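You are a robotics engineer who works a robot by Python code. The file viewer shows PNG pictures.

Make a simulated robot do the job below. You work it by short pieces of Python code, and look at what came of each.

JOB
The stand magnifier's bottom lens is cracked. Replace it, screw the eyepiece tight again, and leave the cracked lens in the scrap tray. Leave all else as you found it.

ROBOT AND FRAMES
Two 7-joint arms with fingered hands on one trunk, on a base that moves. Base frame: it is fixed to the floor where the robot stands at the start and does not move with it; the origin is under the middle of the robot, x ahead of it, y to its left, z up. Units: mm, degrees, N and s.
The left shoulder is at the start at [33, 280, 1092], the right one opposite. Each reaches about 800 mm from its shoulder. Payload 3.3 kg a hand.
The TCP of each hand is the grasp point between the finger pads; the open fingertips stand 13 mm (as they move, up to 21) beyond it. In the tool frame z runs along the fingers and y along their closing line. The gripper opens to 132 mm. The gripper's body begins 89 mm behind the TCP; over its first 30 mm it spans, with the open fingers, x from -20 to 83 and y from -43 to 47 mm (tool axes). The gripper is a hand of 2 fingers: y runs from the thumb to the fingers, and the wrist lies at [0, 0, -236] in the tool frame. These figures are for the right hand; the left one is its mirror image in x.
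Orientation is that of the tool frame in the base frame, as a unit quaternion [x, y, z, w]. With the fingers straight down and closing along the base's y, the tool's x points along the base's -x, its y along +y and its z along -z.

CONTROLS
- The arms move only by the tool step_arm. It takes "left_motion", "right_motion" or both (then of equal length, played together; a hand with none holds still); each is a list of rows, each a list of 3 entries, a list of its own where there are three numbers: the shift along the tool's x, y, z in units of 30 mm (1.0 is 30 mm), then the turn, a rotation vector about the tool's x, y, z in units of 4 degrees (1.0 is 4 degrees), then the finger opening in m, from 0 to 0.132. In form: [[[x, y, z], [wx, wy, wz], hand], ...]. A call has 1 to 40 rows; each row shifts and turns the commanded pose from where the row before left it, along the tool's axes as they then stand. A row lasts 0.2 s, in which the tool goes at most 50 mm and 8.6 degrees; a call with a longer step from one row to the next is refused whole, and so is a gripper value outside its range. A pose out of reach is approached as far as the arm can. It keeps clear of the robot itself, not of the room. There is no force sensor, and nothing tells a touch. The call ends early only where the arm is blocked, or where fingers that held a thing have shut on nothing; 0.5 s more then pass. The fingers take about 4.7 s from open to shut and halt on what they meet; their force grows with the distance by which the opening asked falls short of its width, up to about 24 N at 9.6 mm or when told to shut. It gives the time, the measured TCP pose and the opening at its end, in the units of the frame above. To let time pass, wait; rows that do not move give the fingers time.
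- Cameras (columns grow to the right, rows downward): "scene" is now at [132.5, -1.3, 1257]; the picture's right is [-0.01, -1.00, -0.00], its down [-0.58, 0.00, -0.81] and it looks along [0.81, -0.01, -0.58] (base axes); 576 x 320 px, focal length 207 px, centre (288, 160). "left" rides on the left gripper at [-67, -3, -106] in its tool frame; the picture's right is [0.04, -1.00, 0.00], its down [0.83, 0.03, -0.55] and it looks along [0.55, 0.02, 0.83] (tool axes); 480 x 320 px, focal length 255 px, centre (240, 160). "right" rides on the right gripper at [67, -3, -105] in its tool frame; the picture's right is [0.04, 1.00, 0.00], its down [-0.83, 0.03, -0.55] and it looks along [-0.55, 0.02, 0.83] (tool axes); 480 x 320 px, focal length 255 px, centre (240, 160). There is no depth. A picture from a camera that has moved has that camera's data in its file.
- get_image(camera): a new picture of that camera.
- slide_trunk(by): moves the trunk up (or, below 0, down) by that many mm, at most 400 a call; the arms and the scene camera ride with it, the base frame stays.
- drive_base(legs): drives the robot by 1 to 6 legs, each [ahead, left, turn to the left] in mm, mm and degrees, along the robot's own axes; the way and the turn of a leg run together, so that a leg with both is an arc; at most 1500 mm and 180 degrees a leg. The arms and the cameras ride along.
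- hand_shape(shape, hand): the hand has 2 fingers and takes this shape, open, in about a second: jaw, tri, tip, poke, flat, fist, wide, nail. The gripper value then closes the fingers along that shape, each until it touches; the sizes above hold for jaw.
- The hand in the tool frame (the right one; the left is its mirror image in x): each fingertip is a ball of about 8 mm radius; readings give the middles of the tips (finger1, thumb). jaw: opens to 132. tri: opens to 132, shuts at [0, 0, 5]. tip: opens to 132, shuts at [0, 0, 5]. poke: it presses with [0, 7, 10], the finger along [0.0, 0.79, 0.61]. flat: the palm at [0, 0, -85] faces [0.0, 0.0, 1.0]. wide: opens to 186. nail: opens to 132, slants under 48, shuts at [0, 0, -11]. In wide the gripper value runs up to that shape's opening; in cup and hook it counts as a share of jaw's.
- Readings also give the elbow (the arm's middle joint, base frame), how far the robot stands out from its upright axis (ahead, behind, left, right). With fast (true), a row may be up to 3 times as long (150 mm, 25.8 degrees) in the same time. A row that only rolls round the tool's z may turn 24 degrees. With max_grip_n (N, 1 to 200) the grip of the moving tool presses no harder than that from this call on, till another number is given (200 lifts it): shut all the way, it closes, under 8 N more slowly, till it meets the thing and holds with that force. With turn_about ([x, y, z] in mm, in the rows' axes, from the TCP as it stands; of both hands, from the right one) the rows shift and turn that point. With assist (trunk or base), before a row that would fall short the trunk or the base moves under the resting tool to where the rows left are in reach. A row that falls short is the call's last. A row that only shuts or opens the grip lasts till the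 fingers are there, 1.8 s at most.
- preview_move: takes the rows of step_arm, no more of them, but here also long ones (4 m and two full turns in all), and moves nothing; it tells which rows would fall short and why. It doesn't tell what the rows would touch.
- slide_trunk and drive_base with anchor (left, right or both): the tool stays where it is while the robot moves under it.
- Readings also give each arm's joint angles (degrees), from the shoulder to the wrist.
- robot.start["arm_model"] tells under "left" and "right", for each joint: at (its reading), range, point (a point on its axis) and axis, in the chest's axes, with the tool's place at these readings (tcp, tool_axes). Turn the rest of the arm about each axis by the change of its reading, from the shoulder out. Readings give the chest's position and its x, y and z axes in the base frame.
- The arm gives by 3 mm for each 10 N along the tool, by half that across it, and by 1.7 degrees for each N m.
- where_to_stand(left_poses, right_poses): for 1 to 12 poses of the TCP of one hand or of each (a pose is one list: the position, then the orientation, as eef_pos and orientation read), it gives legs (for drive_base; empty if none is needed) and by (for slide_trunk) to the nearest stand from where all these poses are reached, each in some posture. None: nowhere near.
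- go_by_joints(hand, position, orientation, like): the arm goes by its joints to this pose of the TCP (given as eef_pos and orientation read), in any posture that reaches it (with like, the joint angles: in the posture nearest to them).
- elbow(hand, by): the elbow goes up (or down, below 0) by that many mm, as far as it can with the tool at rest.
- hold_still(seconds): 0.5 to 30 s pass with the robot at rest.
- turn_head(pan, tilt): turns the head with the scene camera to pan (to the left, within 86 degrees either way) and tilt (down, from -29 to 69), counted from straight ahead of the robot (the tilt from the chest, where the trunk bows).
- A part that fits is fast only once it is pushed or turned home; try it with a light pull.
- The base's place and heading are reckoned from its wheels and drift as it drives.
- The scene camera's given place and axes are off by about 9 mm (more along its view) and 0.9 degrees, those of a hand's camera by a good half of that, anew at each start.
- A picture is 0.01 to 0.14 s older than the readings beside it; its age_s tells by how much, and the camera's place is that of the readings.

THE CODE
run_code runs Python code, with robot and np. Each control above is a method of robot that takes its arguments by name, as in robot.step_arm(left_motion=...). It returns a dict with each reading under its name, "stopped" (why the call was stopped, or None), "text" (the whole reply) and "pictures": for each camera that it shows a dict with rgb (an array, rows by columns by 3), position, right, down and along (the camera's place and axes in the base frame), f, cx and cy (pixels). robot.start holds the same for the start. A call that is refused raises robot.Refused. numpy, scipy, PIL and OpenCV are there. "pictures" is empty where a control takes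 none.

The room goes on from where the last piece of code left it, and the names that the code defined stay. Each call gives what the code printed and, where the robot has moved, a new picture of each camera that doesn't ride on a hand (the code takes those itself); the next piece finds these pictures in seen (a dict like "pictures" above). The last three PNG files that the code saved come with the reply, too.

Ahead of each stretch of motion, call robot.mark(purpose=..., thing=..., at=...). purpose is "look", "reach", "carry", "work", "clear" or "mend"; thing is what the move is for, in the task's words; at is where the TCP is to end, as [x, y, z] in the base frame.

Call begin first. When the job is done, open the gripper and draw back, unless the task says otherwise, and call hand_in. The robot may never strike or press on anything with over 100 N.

Request:
begin()

```text
The code runs in /workdir/runs/start0.
time: 0.0
left_eef_pos: [383.9, 143.0, 1114.6]
left_orientation: [0.001, 1.0, 0.001, -0.001]
left_width: 132.0
left_shape: jaw
left_fingertips: [[-0.1, 73.9, 5.8], [0.3, -75.5, 4.5]]
left_joint angles: [159.9, -7.4, -140.1, 69.0, -77.9, 80.0, -128.3]
left_elbow: [167.2, 225.3, 1346.4]
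right_eef_pos: [341.6, -226.1, 1128.2]
right_orientation: [0.0, 1.0, 0.0, 0.001]
right_width: 131.8
right_shape: jaw
right_fingertips: [[0.2, 74.2, 4.6], [-0.3, -73.9, 5.3]]
right_joint angles: [167.7, 8.8, -136.7, 85.8, -83.8, 72.6, 47.6]
right_elbow: [131.6, -303.7, 1364.5]
trunk travel left (down, up): [-374.0, 387.0]
robot x, y, heading: [1.5, -2.9, 0.2]
stands out: [475.0, 280.0, 338.0, 376.0]
chest position: [16.8, -0.3, 1091.8]
chest axes: [[0.9977, 0.0, -0.0671], [0.0, 1.0, 0.0005], [0.0671, -0.0005, 0.9977]]
head pan, tilt: [-0.4, 35.4]
at 0 s; pictures: scene
```

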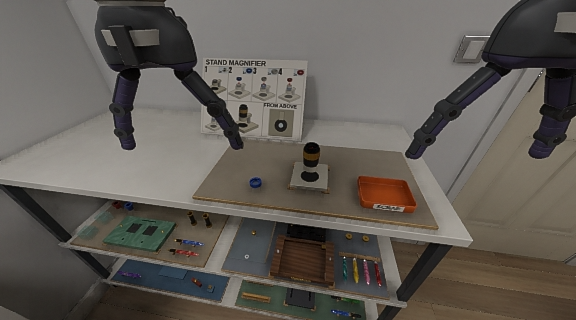

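```python
from PIL import Image
import json
print({k:v for k,v in robot.start.items() if k not in('pictures','text')})
def save(p,name,s=3,crop=None):
    im=Image.fromarray(p['rgb'].astype(np.uint8))
    if crop: im=im.crop(crop)
    im=im.resize((im.width*s,im.height*s),Image.LANCZOS); im.save(name)
P={}
for c in ['scene','left','right']:
    r=robot.get_image(camera=c)
    P[c]=r['pictures'][c]
    print({k:v for k,v in P[c].items() if k!='rgb'})
    save(P[c],c+'.png')
```

```text
{'stopped': None, 'time': 0.0, 'left_eef_pos': [383.9, 143.0, 1114.6], 'left_orientation': [0.001, 1.0, 0.001, -0.001], 'left_width': 132.0, 'left_shape': 'jaw', 'left_fingertips': [[-0.1, 73.9, 5.8], [0.3, -75.5, 4.5]], 'left_joint angles': [159.9, -7.4, -140.1, 69.0, -77.9, 80.0, -128.3], 'left_elbow': [167.2, 225.3, 1346.4], 'right_eef_pos': [341.6, -226.1, 1128.2], 'right_orientation': [0.0, 1.0, 0.0, 0.001], 'right_width': 131.8, 'right_shape': 'jaw', 'right_fingertips': [[0.2, 74.2, 4.6], [-0.3, -73.9, 5.3]], 'right_joint angles': [167.7, 8.8, -136.7, 85.8, -83.8, 72.6, 47.6], 'right_elbow': [131.6, -303.7, 1364.5], 'trunk travel left (down, up)': [-374.0, 387.0], 'robot x, y, heading': [1.5, -2.9, 0.2], 'stands out': [475.0, 280.0, 338.0, 376.0], 'chest position': [16.8, -0.3, 1091.8], 'chest axes': [[0.9977, 0.0, -0.0671], [0.0, 1.0, 0.0005], [0.0671, -0.0005, 0.9977]], 'head pan, tilt': [-0.4, 35.4], 'arm_model': {'left': {'at': [159.88, -7.41, -140.06, 69.04, -77.93, 80.0, -128.26], 'range': [[-66.0, 170.0], [-23.0, 147.0], [-147.0, 147.0], [2.0, 144.0], [-84.0, 84.0], [-115.0, 115.0], [-172.0, 172.0]], 'point': [[16.4, 214.7, 0.7], [16.4, 280.8, 0.6], [46.0, 269.5, 82.1], [134.5, 225.3, 262.5], [288.4, 101.5, 294.0], [343.9, 144.7, 285.5], [347.7, 144.7, 230.6]], 'axis': [[0.0,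 -1.0, 0.0005], [-0.9401, 0.0002, 0.341], [-0.3381, 0.1284, -0.9323], [0.6372, 0.7603, -0.1263], [-0.068, -0.1078, -0.9918], [-0.6176, 0.7853, -0.043], [-0.0691, 0.0003, 0.9976]], 'slides': [False, False, False, False, False, False, False], 'tcp': [360.2, 144.6, 49.7], 'tool_axes': [[-0.9976, 0.0001, -0.0691], [0.0002, 1.0, -0.0003], [0.0691, -0.0003, -0.9976]]}, 'right': {'at': [167.69, 8.81, -136.72, 85.75, -83.83, 72.62, 47.57], 'range': [[-66.0, 170.0], [-23.0, 147.0], [-147.0, 147.0], [2.0, 144.0], [-84.0, 84.0], [-115.0, 115.0], [-172.0, 172.0]], 'point': [[16.4, -213.6, 0.9], [16.4, -279.7, 0.9], [34.5, -293.0, 85.3], [97.6, -305.0, 280.8], [249.9, -179.1, 312.4], [301.1, -224.7, 294.8], [305.0, -224.7, 239.9]], 'axis': [[0.0, -1.0, 0.0005], [0.9777, -0.0001, -0.2101], [0.2076, -0.1526, 0.9662], [-0.6469, 0.7195, 0.2527], [0.1527, -0.2024, 0.9673], [0.6733, 0.7378, 0.0481], [0.0704, 0.0008, -0.9975]], 'slides': [False, False, False, False, False, False, False], 'tcp': [317.7, -224.5, 59.0], 'tool_axes': [[-0.9975, 0.0005, -0.0704], [0.0005, 1.0, 0.0009], [0.0704, 0.0008, -0.9975]]}}}
{'position': array([ 132.5,   -1.3, 1257. ]), 'right': array([-7.1e-03, -1.0e+00, -5.0e-04]), 'down': array([-0.5816,  0.0045, -0.8135]), 'along': array([ 0.8135, -0.0055, -0.5816]), 'f': 207.3, 'cx': 288.0, 'cy': 160.0, 'age_s': 0.04}
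{'position': array([ 451. ,  139.8, 1221.3]), 'right': array([-0.0403, -0.9992, -0.0019]), 'down': array([-0.8311,  0.0325,  0.5552]), 'along': array([-0.5546,  0.0239, -0.8318]), 'f': 255.3, 'cx': 240.0, 'cy': 160.0, 'age_s': 0.029}
{'position': array([ 276.1, -228.5, 1232.5]), 'right': array([-0.0399,  0.9992,  0.0021]), 'down': array([0.8316, 0.0321, 0.5544]), 'along': array([ 0.5539,  0.0239, -0.8323]), 'f': 255.3, 'cx': 240.0, 'cy': 160.0, 'age_s': 0.046}
at 0 s; pictures: scene.png, left.png, right.png
```

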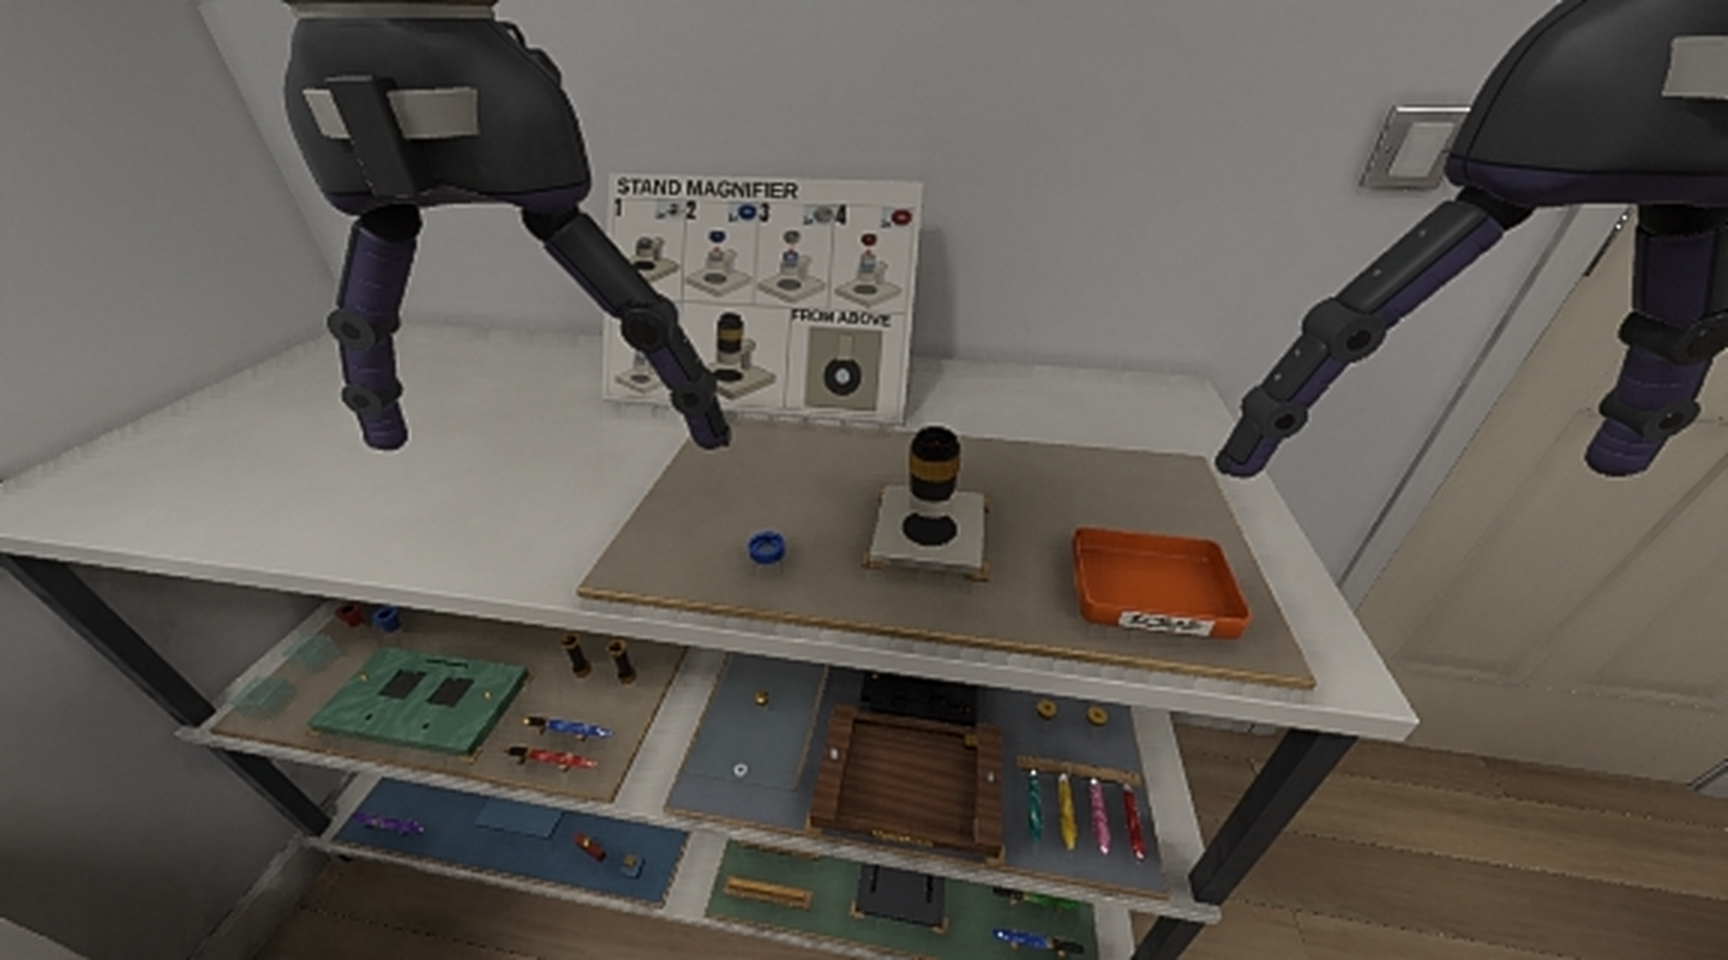

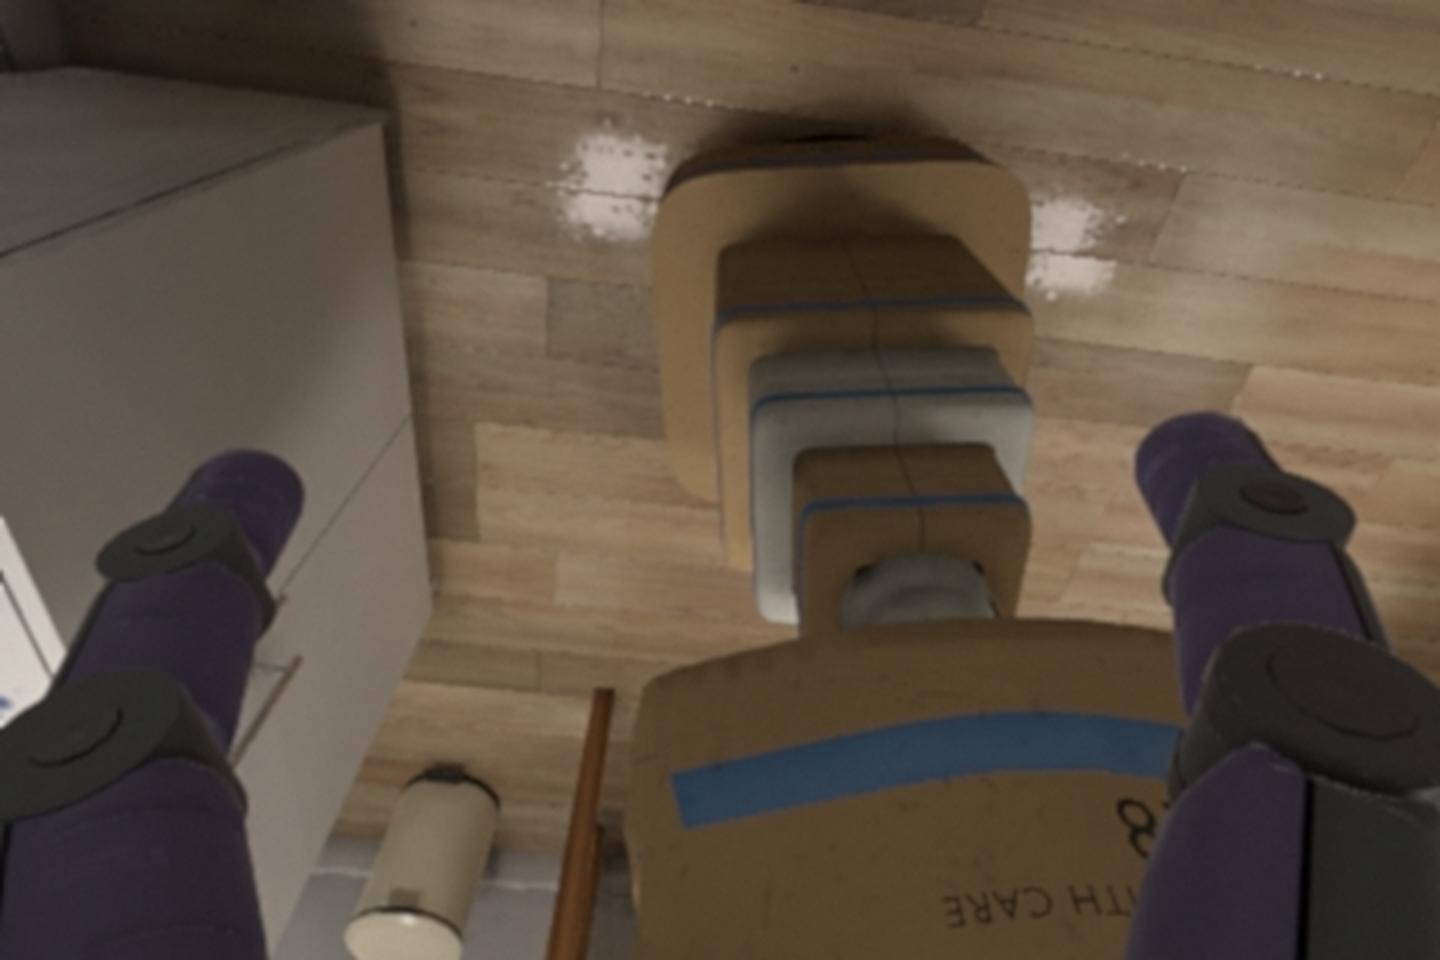

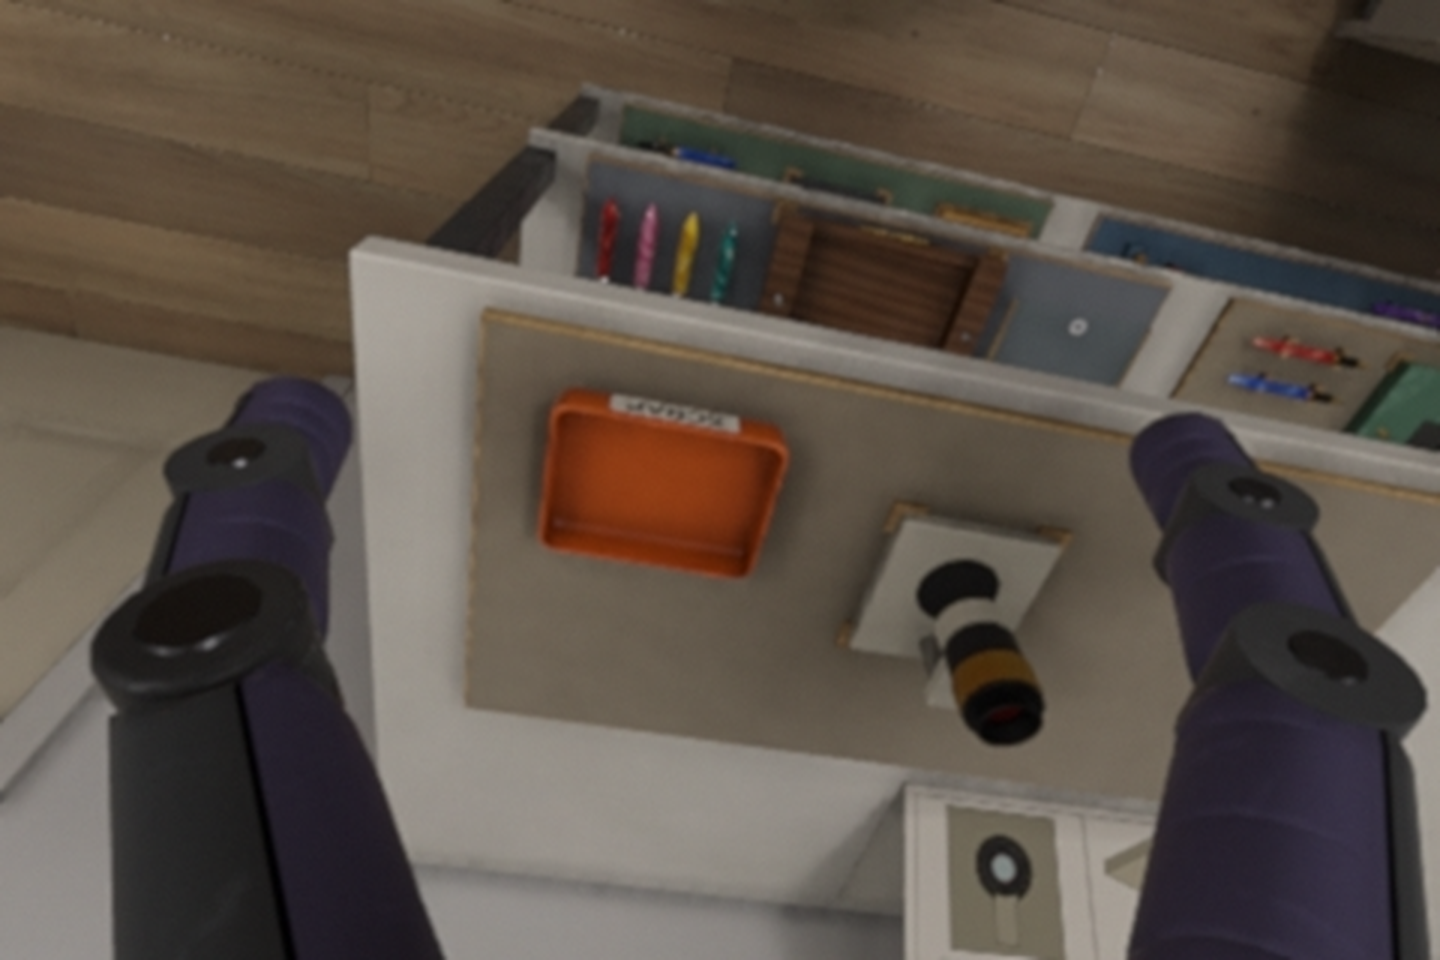

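```python
def avg(c,n=6):
    ps=[robot.get_image(camera=c)['pictures'][c] for i in range(n)]
    p=dict(ps[-1]); p['rgb']=np.mean([q['rgb'].astype(float) for q in ps],0).round().astype(np.uint8); return p
S0=avg('scene'); R0=avg('right')
save(S0,'a.png',11,(195,50,315,148))
save(S0,'b.png',10,(235,130,345,205))
save(R0,'c.png',10,(265,155,375,255))
```

```text
at 0 s; pictures: a.png, b.png, c.png
```

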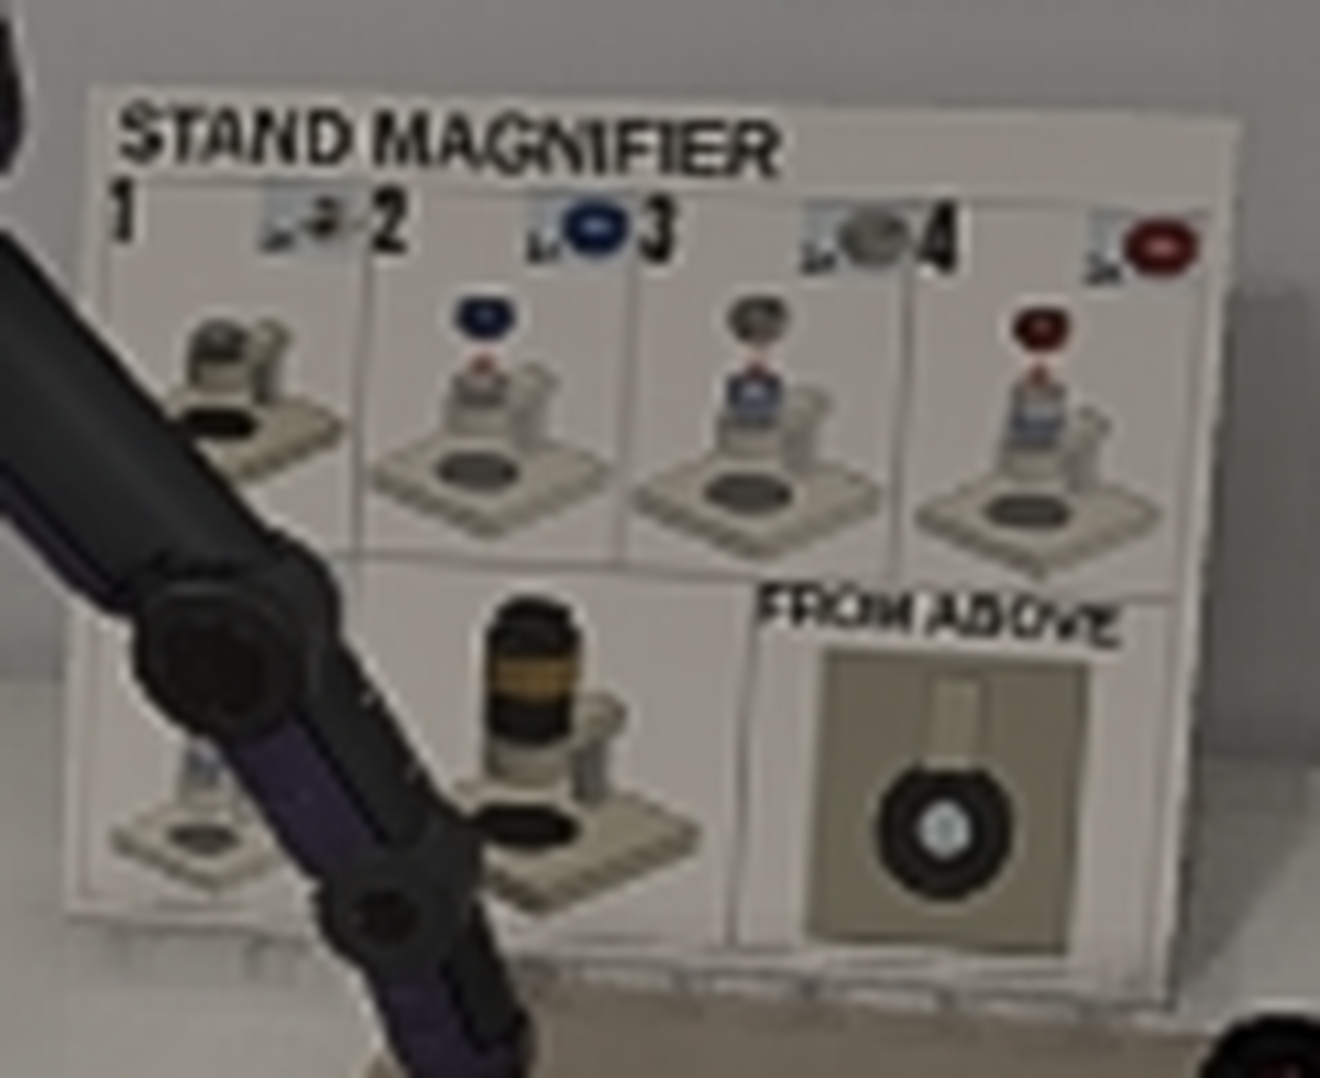

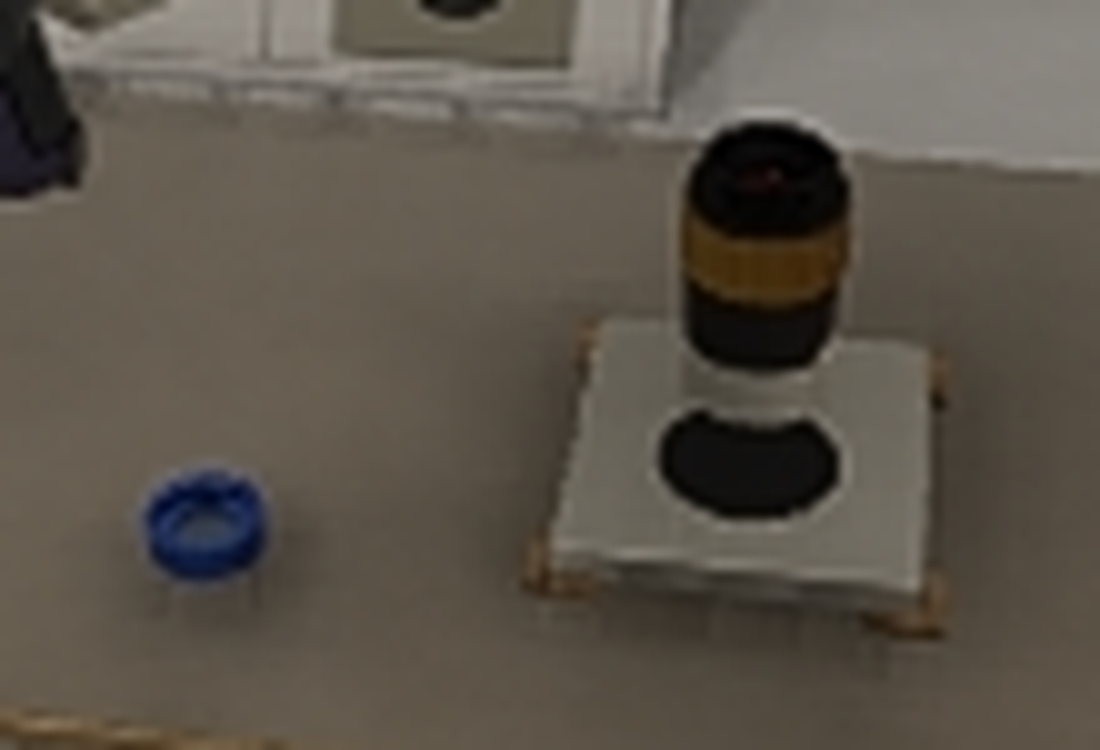

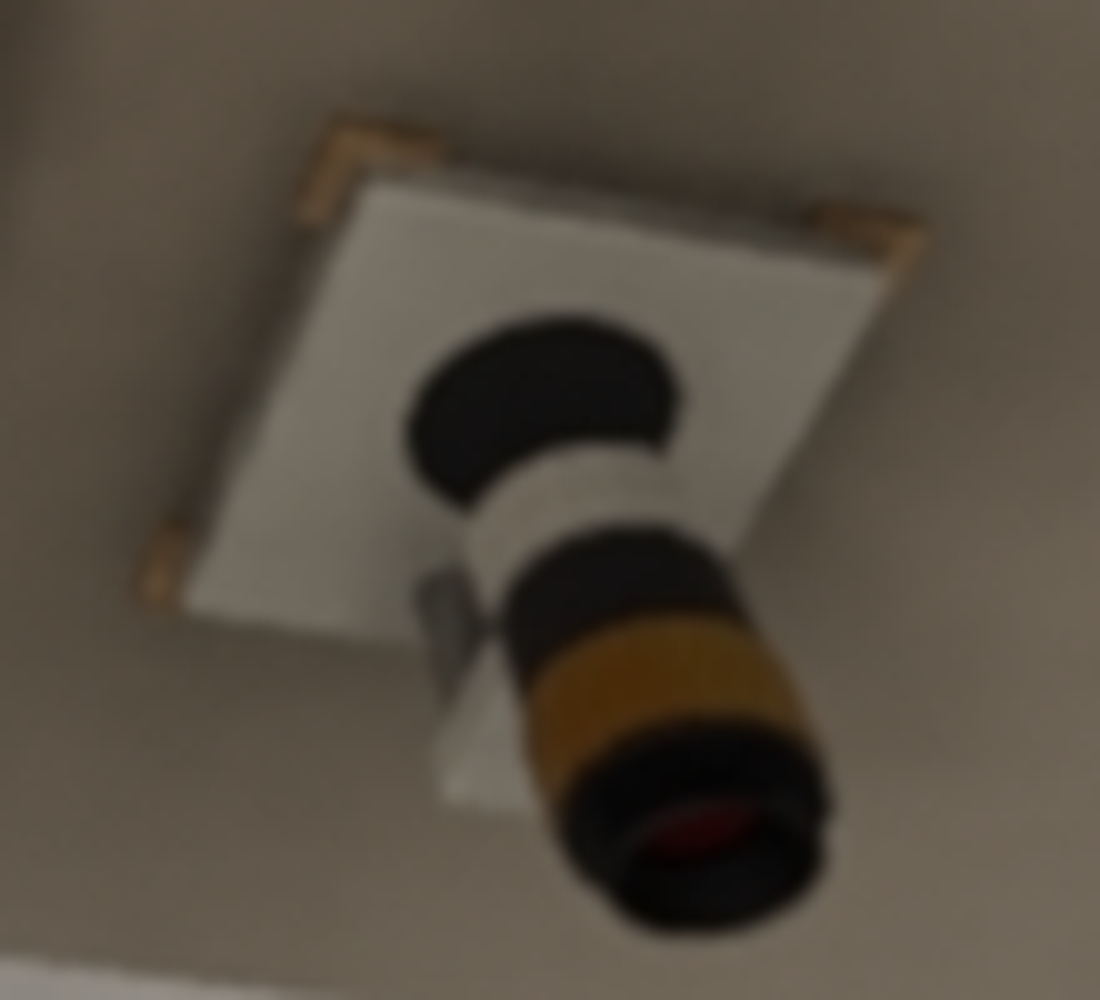

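```python
from scipy.spatial.transform import Rotation as Rot
from scipy.optimize import least_squares
np.set_printoptions(precision=2,suppress=True,linewidth=150)
def ray(p,u,v):
    d=np.array(p['along'])+np.array(p['right'])*(u-p['cx'])/p['f']+np.array(p['down'])*(v-p['cy'])/p['f']
    return np.array(p['position'],float),d/np.linalg.norm(d)
def tri(*obs):
    A=np.zeros((3,3));b=np.zeros(3);rs=[ray(*o) for o in obs]
    for o,d in rs:
        M=np.eye(3)-np.outer(d,d);A+=M;b+=M@o
    x=np.linalg.solve(A,b)
    return x,[round(float(np.linalg.norm(np.cross(x-o,d))),1) for o,d in rs]
def onz(p,u,v,z):
    o,d=ray(p,u,v);return o+d*(z-o[2])/d[2]
def proj(p,X):
    X=np.atleast_2d(X)-np.array(p['position']);z=X@np.array(p['along'])
    return np.stack([p['cx']+p['f']*(X@np.array(p['right']))/z,p['cy']+p['f']*(X@np.array(p['down']))/z],1)
pts={'FL':((290.3,184.5),(353.8,182.3)),'FR':((327.2,188.8),(302,173.3)),'BR':((328,164.7),(283.5,215.5)),'disc':((310,176.2),(319.3,196.5)),'top':((311.8,146.3),(336.5,241.5)),
'matFR':((1313/3,682/3),(484/3,317/3)),'matBR':((1205/3,457/3),(467/3,705/3)),'tabFR':((1418/3,720/3),(352/3,252/3)),'cardBR':((301.3,141),(905/3,787/3))}
for k,(a,b) in pts.items(): print(k,*tri((S0,*a),(R0,*b)))
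for z in (840,850,860): print(z,onz(S0,255.6,182,z))
```

```text
FL [557.29 -10.41 870.6 ] [0.2, 0.2]
FR [ 538.82 -108.6   872.14] [0.9, 0.9]
BR [ 641.56 -127.56  874.94] [0.3, 0.3]
disc [590.26 -67.3  873.24] [0.9, 0.9]
top [593.09 -66.14 972.86] [1.3, 1.3]
matFR [ 428.15 -344.56  856.09] [2.2, 2.2]
matBR [ 713.21 -388.37  871.47] [0.0, 0.0]
tabFR [ 399.93 -408.68  848.14] [1.7, 1.7]
cardBR [818.17 -56.72 855.83] [0.1, 0.1]
840 [602.59  93.15 840.  ]
850 [591.32  90.89 850.  ]
860 [580.05  88.62 860.  ]
at 0 s; pictures: none, as the robot has not moved
```

```python
print('shelf1',tri((S0,1220/3,912/3),(R0,532/3,133/3)))
print('tray',[tri((S0,*a),(R0,*b)) for a,b in [((1250/3,620/3),(555/3,402/3)),((1082/3,603/3),(788/3,445/3)),((1226/3,538/3),(543/3,547/3)),((1075/3,530/3),(750/3,575/3))]])
for z in (0,100,200,300): print('base front',z,onz(P['left'],830/3,145/3,z))
def Rdown(yaw):  # fingers down; yaw about base z from the start orientation
    return Rot.from_euler('z',yaw,degrees=True)*Rot.from_quat([0,1,0,0])
def pose(p,yaw): return list(map(float,p))+list(map(float,Rdown(yaw).as_quat()))
L=[pose([591,-67,945],0),pose([591,-67,945],180),pose([591,-67,1040],180),pose([540,200,1040],180)]
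Rr=[pose([591,-67,930],0),pose([582,89,862],0),pose([540,-250,870],0),pose([591,-67,1000],0)]
r=robot.where_to_stand(left_poses=L,right_poses=Rr);print(r['text'])
L=[pose([591,-67,930],180),pose([582,89,862],180),pose([540,-250,870],180),pose([591,-67,1000],180)]
Rr=[pose([591,-67,945],0),pose([591,-67,945],180),pose([591,-67,1040],0)]
r=robot.where_to_stand(left_poses=L,right_poses=Rr);print(r['text'])
```

```text
shelf1 (array([ 407.02, -392.18,  478.05]), [1.0, 1.0])
tray [(array([ 461.99, -304.55,  885.8 ]), [0.4, 0.4]), (array([ 487.9 , -182.58,  877.88]), [0.1, 0.1]), (array([ 537.37, -313.87,  906.98]), [2.3, 2.3]), (array([ 571.98, -198.58,  886.26]), [1.1, 1.1])]
base front 0 [227.32 -12.25   0.  ]
base front 100 [245.63   0.2  100.  ]
base front 200 [263.95  12.65 200.  ]
base front 300 [282.26  25.1  300.  ]
legs: None
by: None
legs: None
by: None
at 0 s; pictures: scene
```

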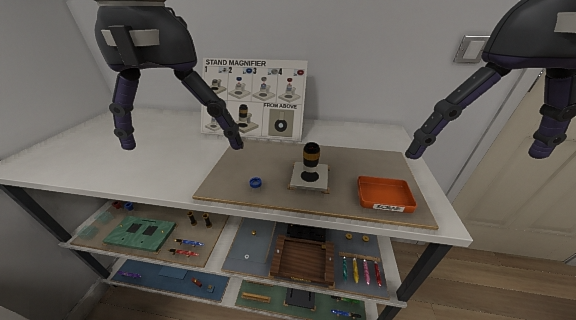

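```python
AM=robot.start['arm_model']
def rotm(a,t):
    K=np.array([[0,-a[2],a[1]],[a[2],0,-a[0]],[-a[1],a[0],0]]);return np.eye(3)+np.sin(t)*K+(1-np.cos(t))*K@K
for h in AM:
    AM[h]['ax']=[np.array(a)/np.linalg.norm(a) for a in AM[h]['axis']];AM[h]['pt']=np.array(AM[h]['point'])
def fk(h,q,full=False):
    m=AM[h];R=np.eye(3);t=np.zeros(3);pts=[]
    for i in range(7):
        pts.append(R@m['pt'][i]+t)
        Ri=rotm(m['ax'][i],np.radians(q[i]-m['at'][i]));ti=m['pt'][i]-Ri@m['pt'][i]
        t=R@ti+t;R=R@Ri
    out=(R@np.array(m['tcp'])+t,R@np.array(m['tool_axes']).T)
    return out+(pts,) if full else out
C0=np.array(robot.start['chest position']);CA0=np.array(robot.start['chest axes']).T
for h in AM:
    p,R=fk(h,AM[h]['at']);print(h,C0+CA0@p,(CA0@R).round(3).tolist())
def ik(h,p,R,C=C0,CA=CA0,q0=None,margin=3):
    m=AM[h];pc=CA.T@(np.array(p)-C);Rc=CA.T@R.as_matrix();rg=np.array(m['range'],float)
    lo=rg[:,0]+margin;hi=rg[:,1]-margin;lo[6]=-400;hi[6]=400
    q0=np.clip(np.array(m['at'] if q0 is None else q0,float),lo+.1,hi-.1)
    def f(q):
        a,B=fk(h,q);return np.r_[a-pc,300*Rot.from_matrix(B@Rc.T).as_rotvec(),0.01*(q-q0)]
    s=least_squares(f,q0,bounds=(lo,hi),max_nfev=60);return s.x,np.linalg.norm(s.fun[:6])
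import time;t=time.time()
for dz in (0,150,300):
  for z in (862,945,1040):
    print('trunk',dz,'z',z)
    for x in (400,450,500):
        print('  x',x,[int(ik('right',[x,y,z],Rdown(0),C0+[0,0,dz])[1]) for y in (-300,-200,-100,0,100,200)])
print(time.time()-t)
```

```text
left [ 379.51  144.28 1117.29] [[-1.0, 0.0, 0.002], [0.0, 1.0, 0.0], [-0.002, 0.0, -1.0]]
right [ 337.73 -224.83 1129.23] [[-1.0, 0.001, 0.003], [0.001, 1.0, 0.001], [-0.003, 0.001, -1.0]]
trunk 0 z 862
  x 400 [0, 0, 0, 0, 50, 117]
  x 450 [0, 0, 0, 8, 66, 129]
  x 500 [0, 0, 0, 29, 84, 145]
trunk 0 z 945
  x 400 [0, 0, 0, 0, 53, 118]
  x 450 [0, 0, 0, 12, 69, 131]
  x 500 [0, 0, 1, 33, 88, 148]
trunk 0 z 1040
  x 400 [0, 0, 0, 1, 59, 122]
  x 450 [0, 0, 0, 21, 76, 138]
  x 500 [23, 19, 27, 47, 94, 155]
trunk 150 z 862
  x 400 [0, 0, 0, 0, 54, 121]
  x 450 [0, 0, 0, 13, 70, 134]
  x 500 [0, 0, 0, 36, 91, 150]
trunk 150 z 945
  x 400 [0, 0, 0, 0, 50, 118]
  x 450 [0, 0, 0, 8, 66, 130]
  x 500 [0, 0, 0, 30, 85, 146]
trunk 150 z 1040
  x 400 [0, 0, 0, 0, 51, 117]
  x 450 [0, 0, 0, 9, 66, 130]
  x 500 [0, 0, 0, 30, 85, 146]
trunk 300 z 862
  x 400 [0, 0, 0, 0, 62, 129]
  x 450 [0, 0, 0, 43, 82, 146]
  x 500 [3, 10, 30, 67, 104, 166]
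trunk 300 z 945
  x 400 [0, 0, 0, 0, 59, 124]
  x 450 [0, 0, 0, 23, 73, 138]
  x 500 [0, 0, 5, 46, 90, 154]
trunk 300 z 1040
  x 400 [0, 0, 0, 0, 52, 120]
  x 450 [0, 0, 0, 10, 68, 132]
  x 500 [0, 0, 0, 33, 88, 148]
6.40947413444519
at 0 s; pictures: none, as the robot has not moved
```

```python
def maxmargin(h,p,R,C):
    best=None;q=None
    for mg in (0,5,10,15,20,25,30):
        q1,e=ik(h,p,R,C,q0=q,margin=mg)
        if e>1: break
        best=mg;q=q1
    return best,q
keys={'mag':[591,-67,945],'magup':[591,-67,1030],'new':[582,89,862],'newup':[582,89,960],'tray':[517,-252,870],'aside':[660,-220,900],'aside2':[530,25,862]}
for b in ((120,130),(130,170)):
  for dz in (0,100,200):
    out={k:maxmargin('right',p,Rdown(0),C0+[b[0],b[1],dz]) for k,p in keys.items()}
    print(b,dz,{k:v[0] for k,v in out.items()},out['mag'][1])
for uv in [(652/3,260/3),(1030/3,220/3),(680/3,175/3),(1000/3,160/3)]: print(onz(P['left'],*uv,250))
print('cab',onz(P['left'],128,41,0),onz(P['left'],143,200,0))
```

```text
(120, 130) 0 {'mag': 15, 'magup': 0, 'new': 5, 'newup': 0, 'tray': 10, 'aside': None, 'aside2': 20} [ 132.77    7.14 -132.     73.29  -67.42   47.05   60.93]
(120, 130) 100 {'mag': 20, 'magup': 15, 'new': 5, 'newup': 5, 'tray': 15, 'aside': 10, 'aside2': 20} [ 119.42   11.47 -127.     78.22  -64.     30.89   65.61]
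(120, 130) 200 {'mag': 20, 'magup': 20, 'new': 0, 'newup': 5, 'tray': 25, 'aside': 0, 'aside2': 20} [ 105.35   11.13 -127.     74.06  -59.11   20.14   64.73]
(130, 170) 0 {'mag': 15, 'magup': 5, 'new': 15, 'newup': 10, 'tray': 10, 'aside': None, 'aside2': 20} [ 134.51   14.41 -132.     79.54  -68.54   43.86   58.62]
(130, 170) 100 {'mag': 15, 'magup': 15, 'new': 15, 'newup': 15, 'tray': 15, 'aside': 10, 'aside2': 20} [ 123.06   17.51 -132.     85.48  -59.77   30.26   65.68]
(130, 170) 200 {'mag': 20, 'magup': 20, 'new': 10, 'newup': 15, 'tray': 25, 'aside': 5, 'aside2': 25} [ 106.4    18.67 -127.     80.29  -59.3    17.17   62.36]
[144.95 241.01 250.  ]
[ 176.29 -232.69  250.  ]
[246.62 198.05 250.  ]
[ 248.35 -184.1   250.  ]
cab [283.42 640.87   0.  ] [-647.88  810.5     0.  ]
at 0 s; pictures: none, as the robot has not moved
```

```python
robot.mark(purpose='reach',thing='eyepiece of the stand magnifier',at=[591,-67,950])
r=robot.drive_base(legs=[[140,160,0]]);print(r['text'])
S1=avg('scene');R1=avg('right')
save(S1,'a.png',3);save(R1,'b.png',3)
save(S1,'c.png',9,(240,40,400,170))
```

```text
time: 2.0
left_eef_pos: [525.2, 309.9, 1114.7]
left_orientation: [-0.002, 1.0, 0.0, -0.002]
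left_width: 132.0
left_shape: jaw
left_fingertips: [[-0.1, 73.9, 5.8], [0.3, -75.5, 4.5]]
left_joint angles: [159.8, -7.5, -140.3, 69.0, -77.8, 80.2, -128.3]
left_elbow: [312.3, 387.9, 1343.9]
right_eef_pos: [486.3, -59.0, 1127.6]
right_orientation: [-0.003, 1.0, 0.001, 0.0]
right_width: 131.8
right_shape: jaw
right_fingertips: [[0.2, 74.2, 4.6], [-0.3, -73.9, 5.3]]
right_joint angles: [167.6, 8.7, -136.9, 85.6, -83.8, 72.8, 47.4]
right_elbow: [278.7, -143.2, 1366.7]
trunk travel left (down, up): [-374.0, 387.0]
robot x, y, heading: [138.5, 161.0, 0.2]
stands out: [476.0, 310.0, 338.0, 375.0]
chest position: [160.4, 162.7, 1093.1]
chest axes: [[0.9977, 0.0055, -0.0675], [-0.0055, 1.0, 0.0001], [0.0675, 0.0003, 0.9977]]
head pan, tilt: [-0.4, 35.4]
at 2 s; pictures: scene, a.png, b.png, c.png
```

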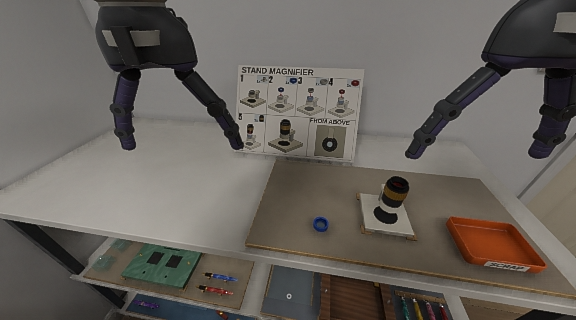

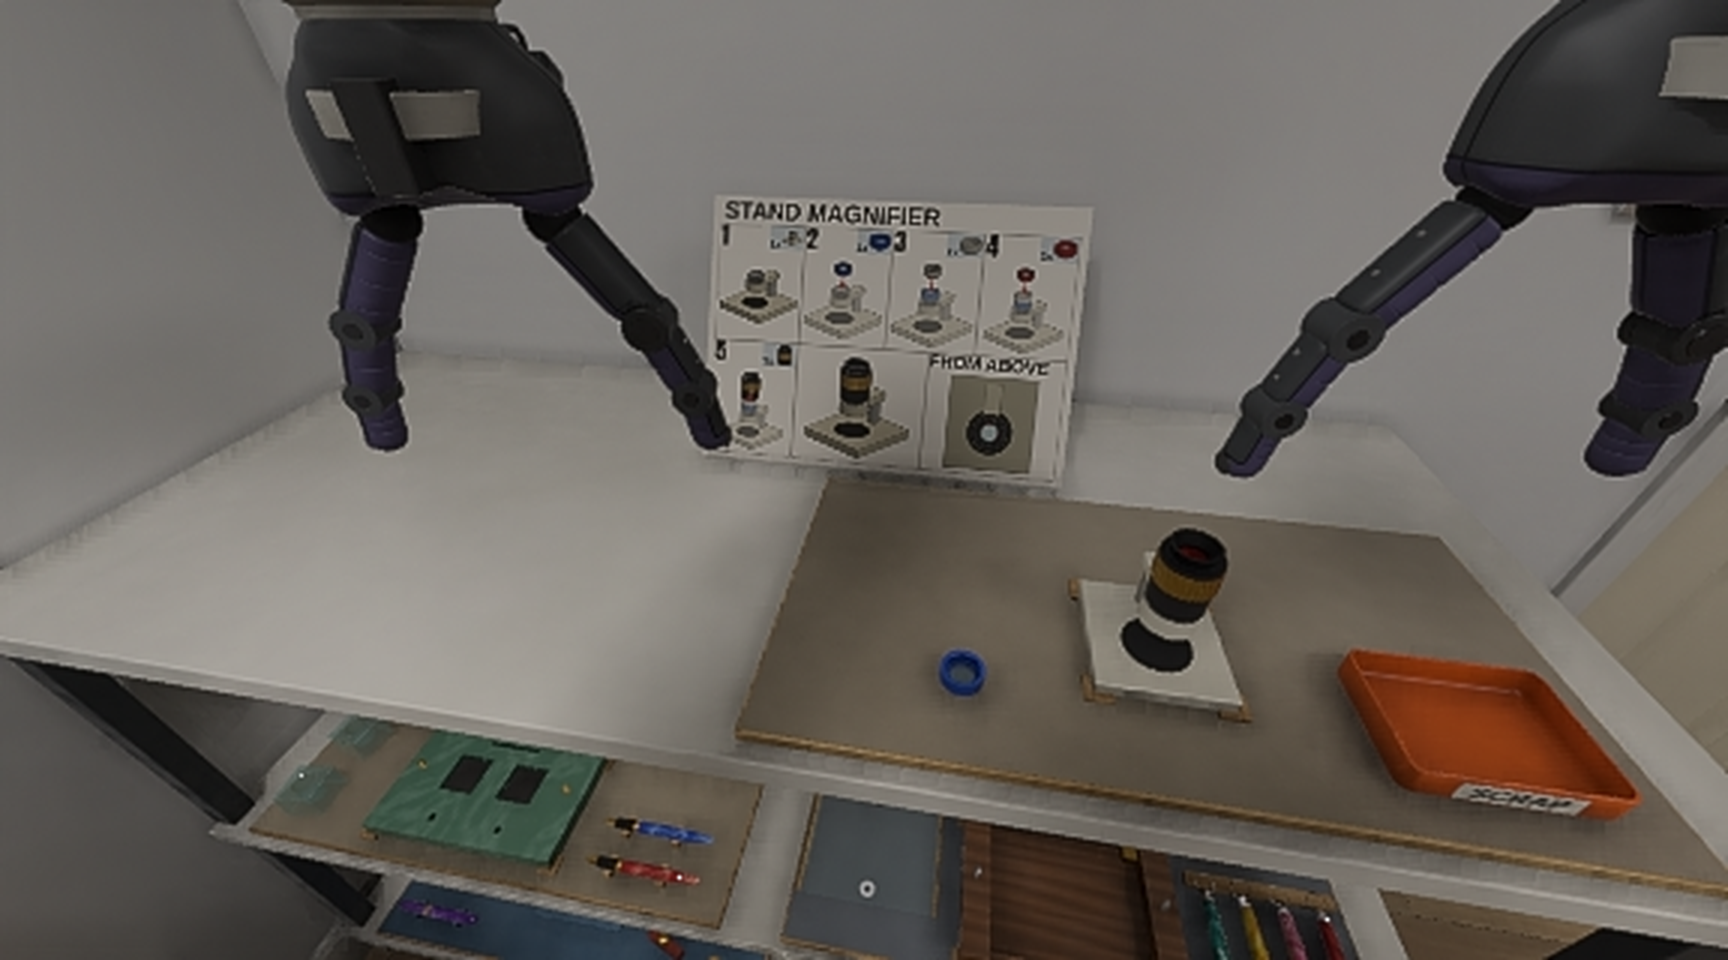

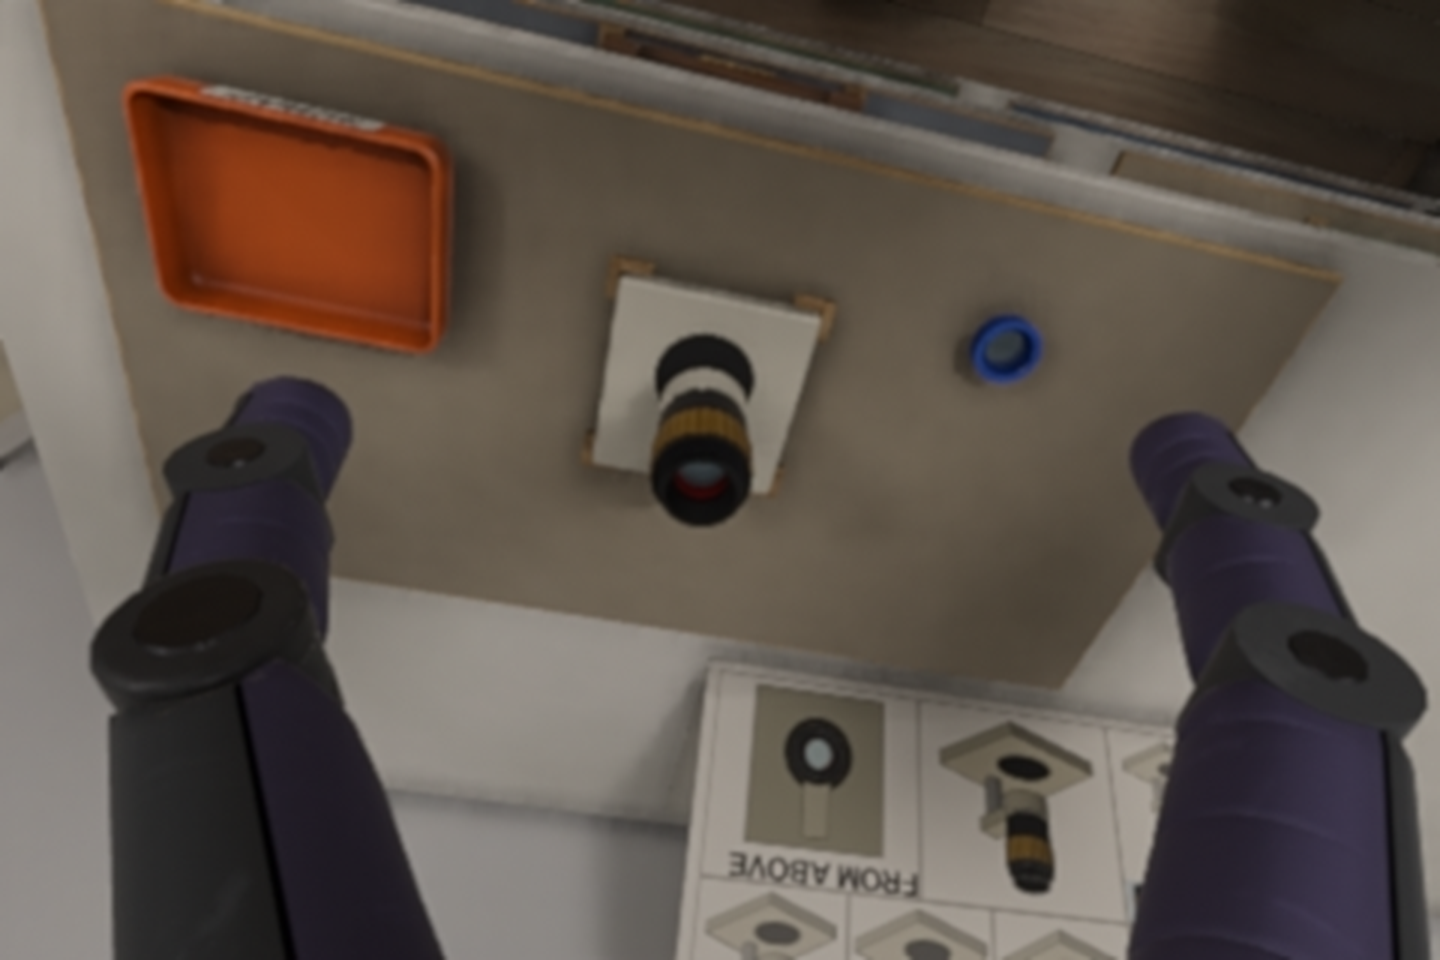

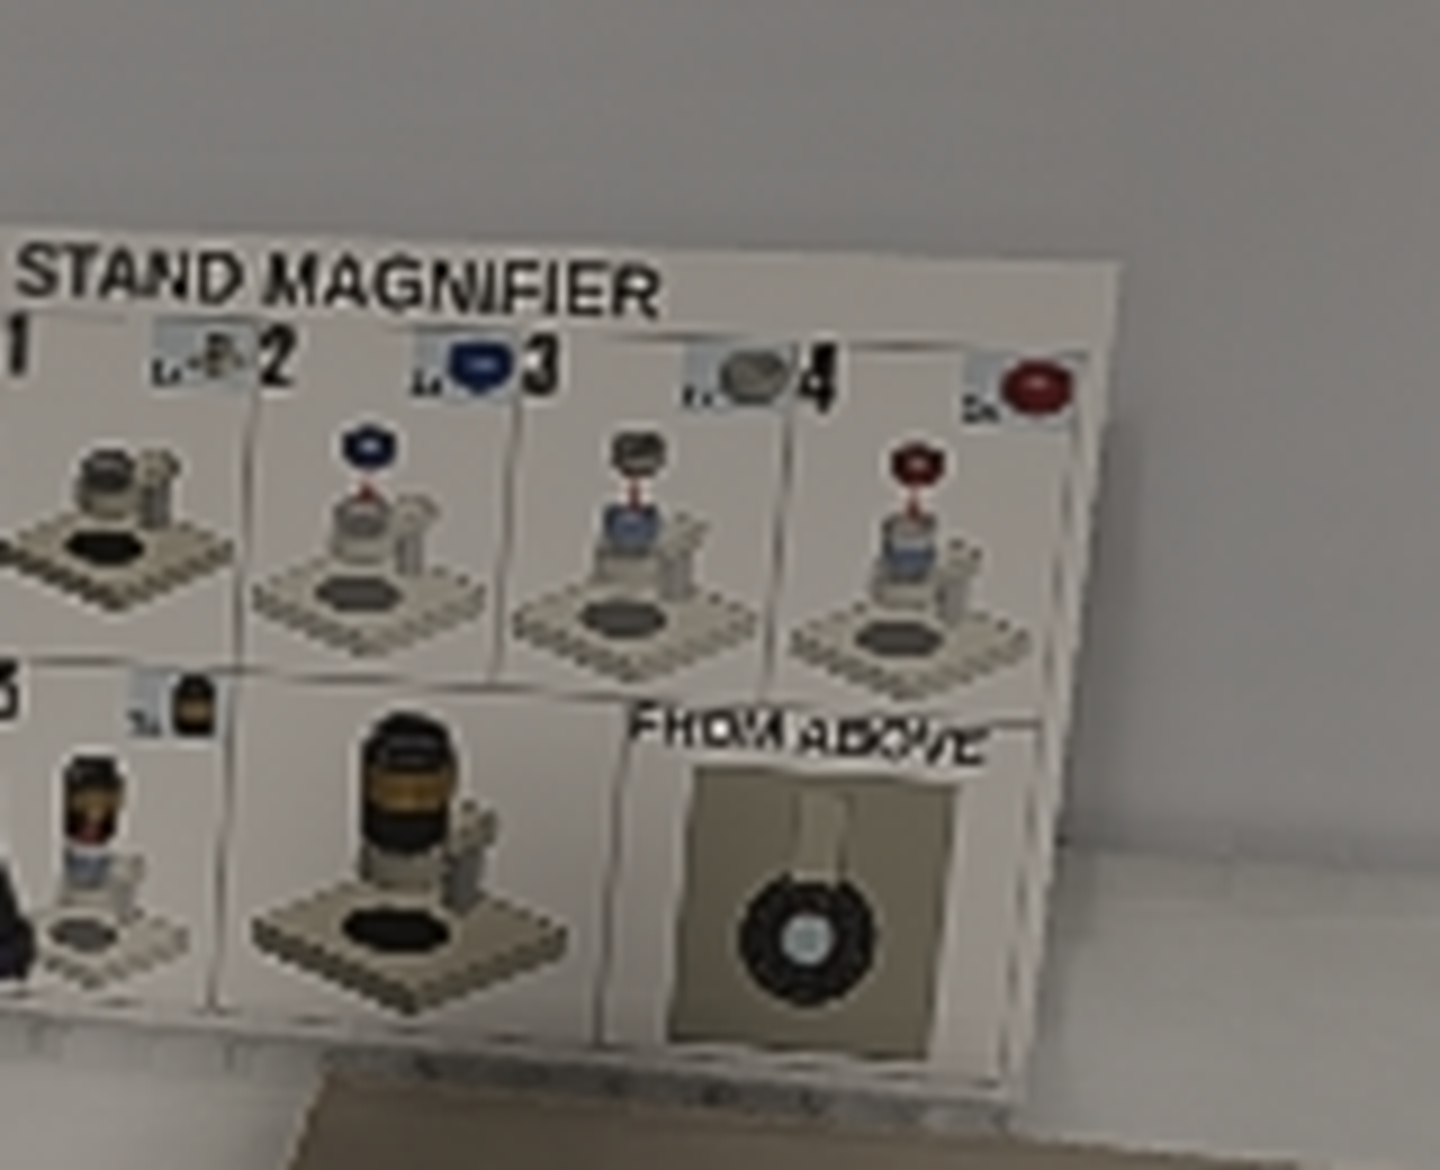

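```python
save(S1,'a.png',12,(305,168,425,248))
save(R1,'b.png',11,(188,80,288,180))
save(R1,'c.png',24,(315,96,355,136))
```

```text
at 2 s; pictures: a.png, b.png, c.png
```

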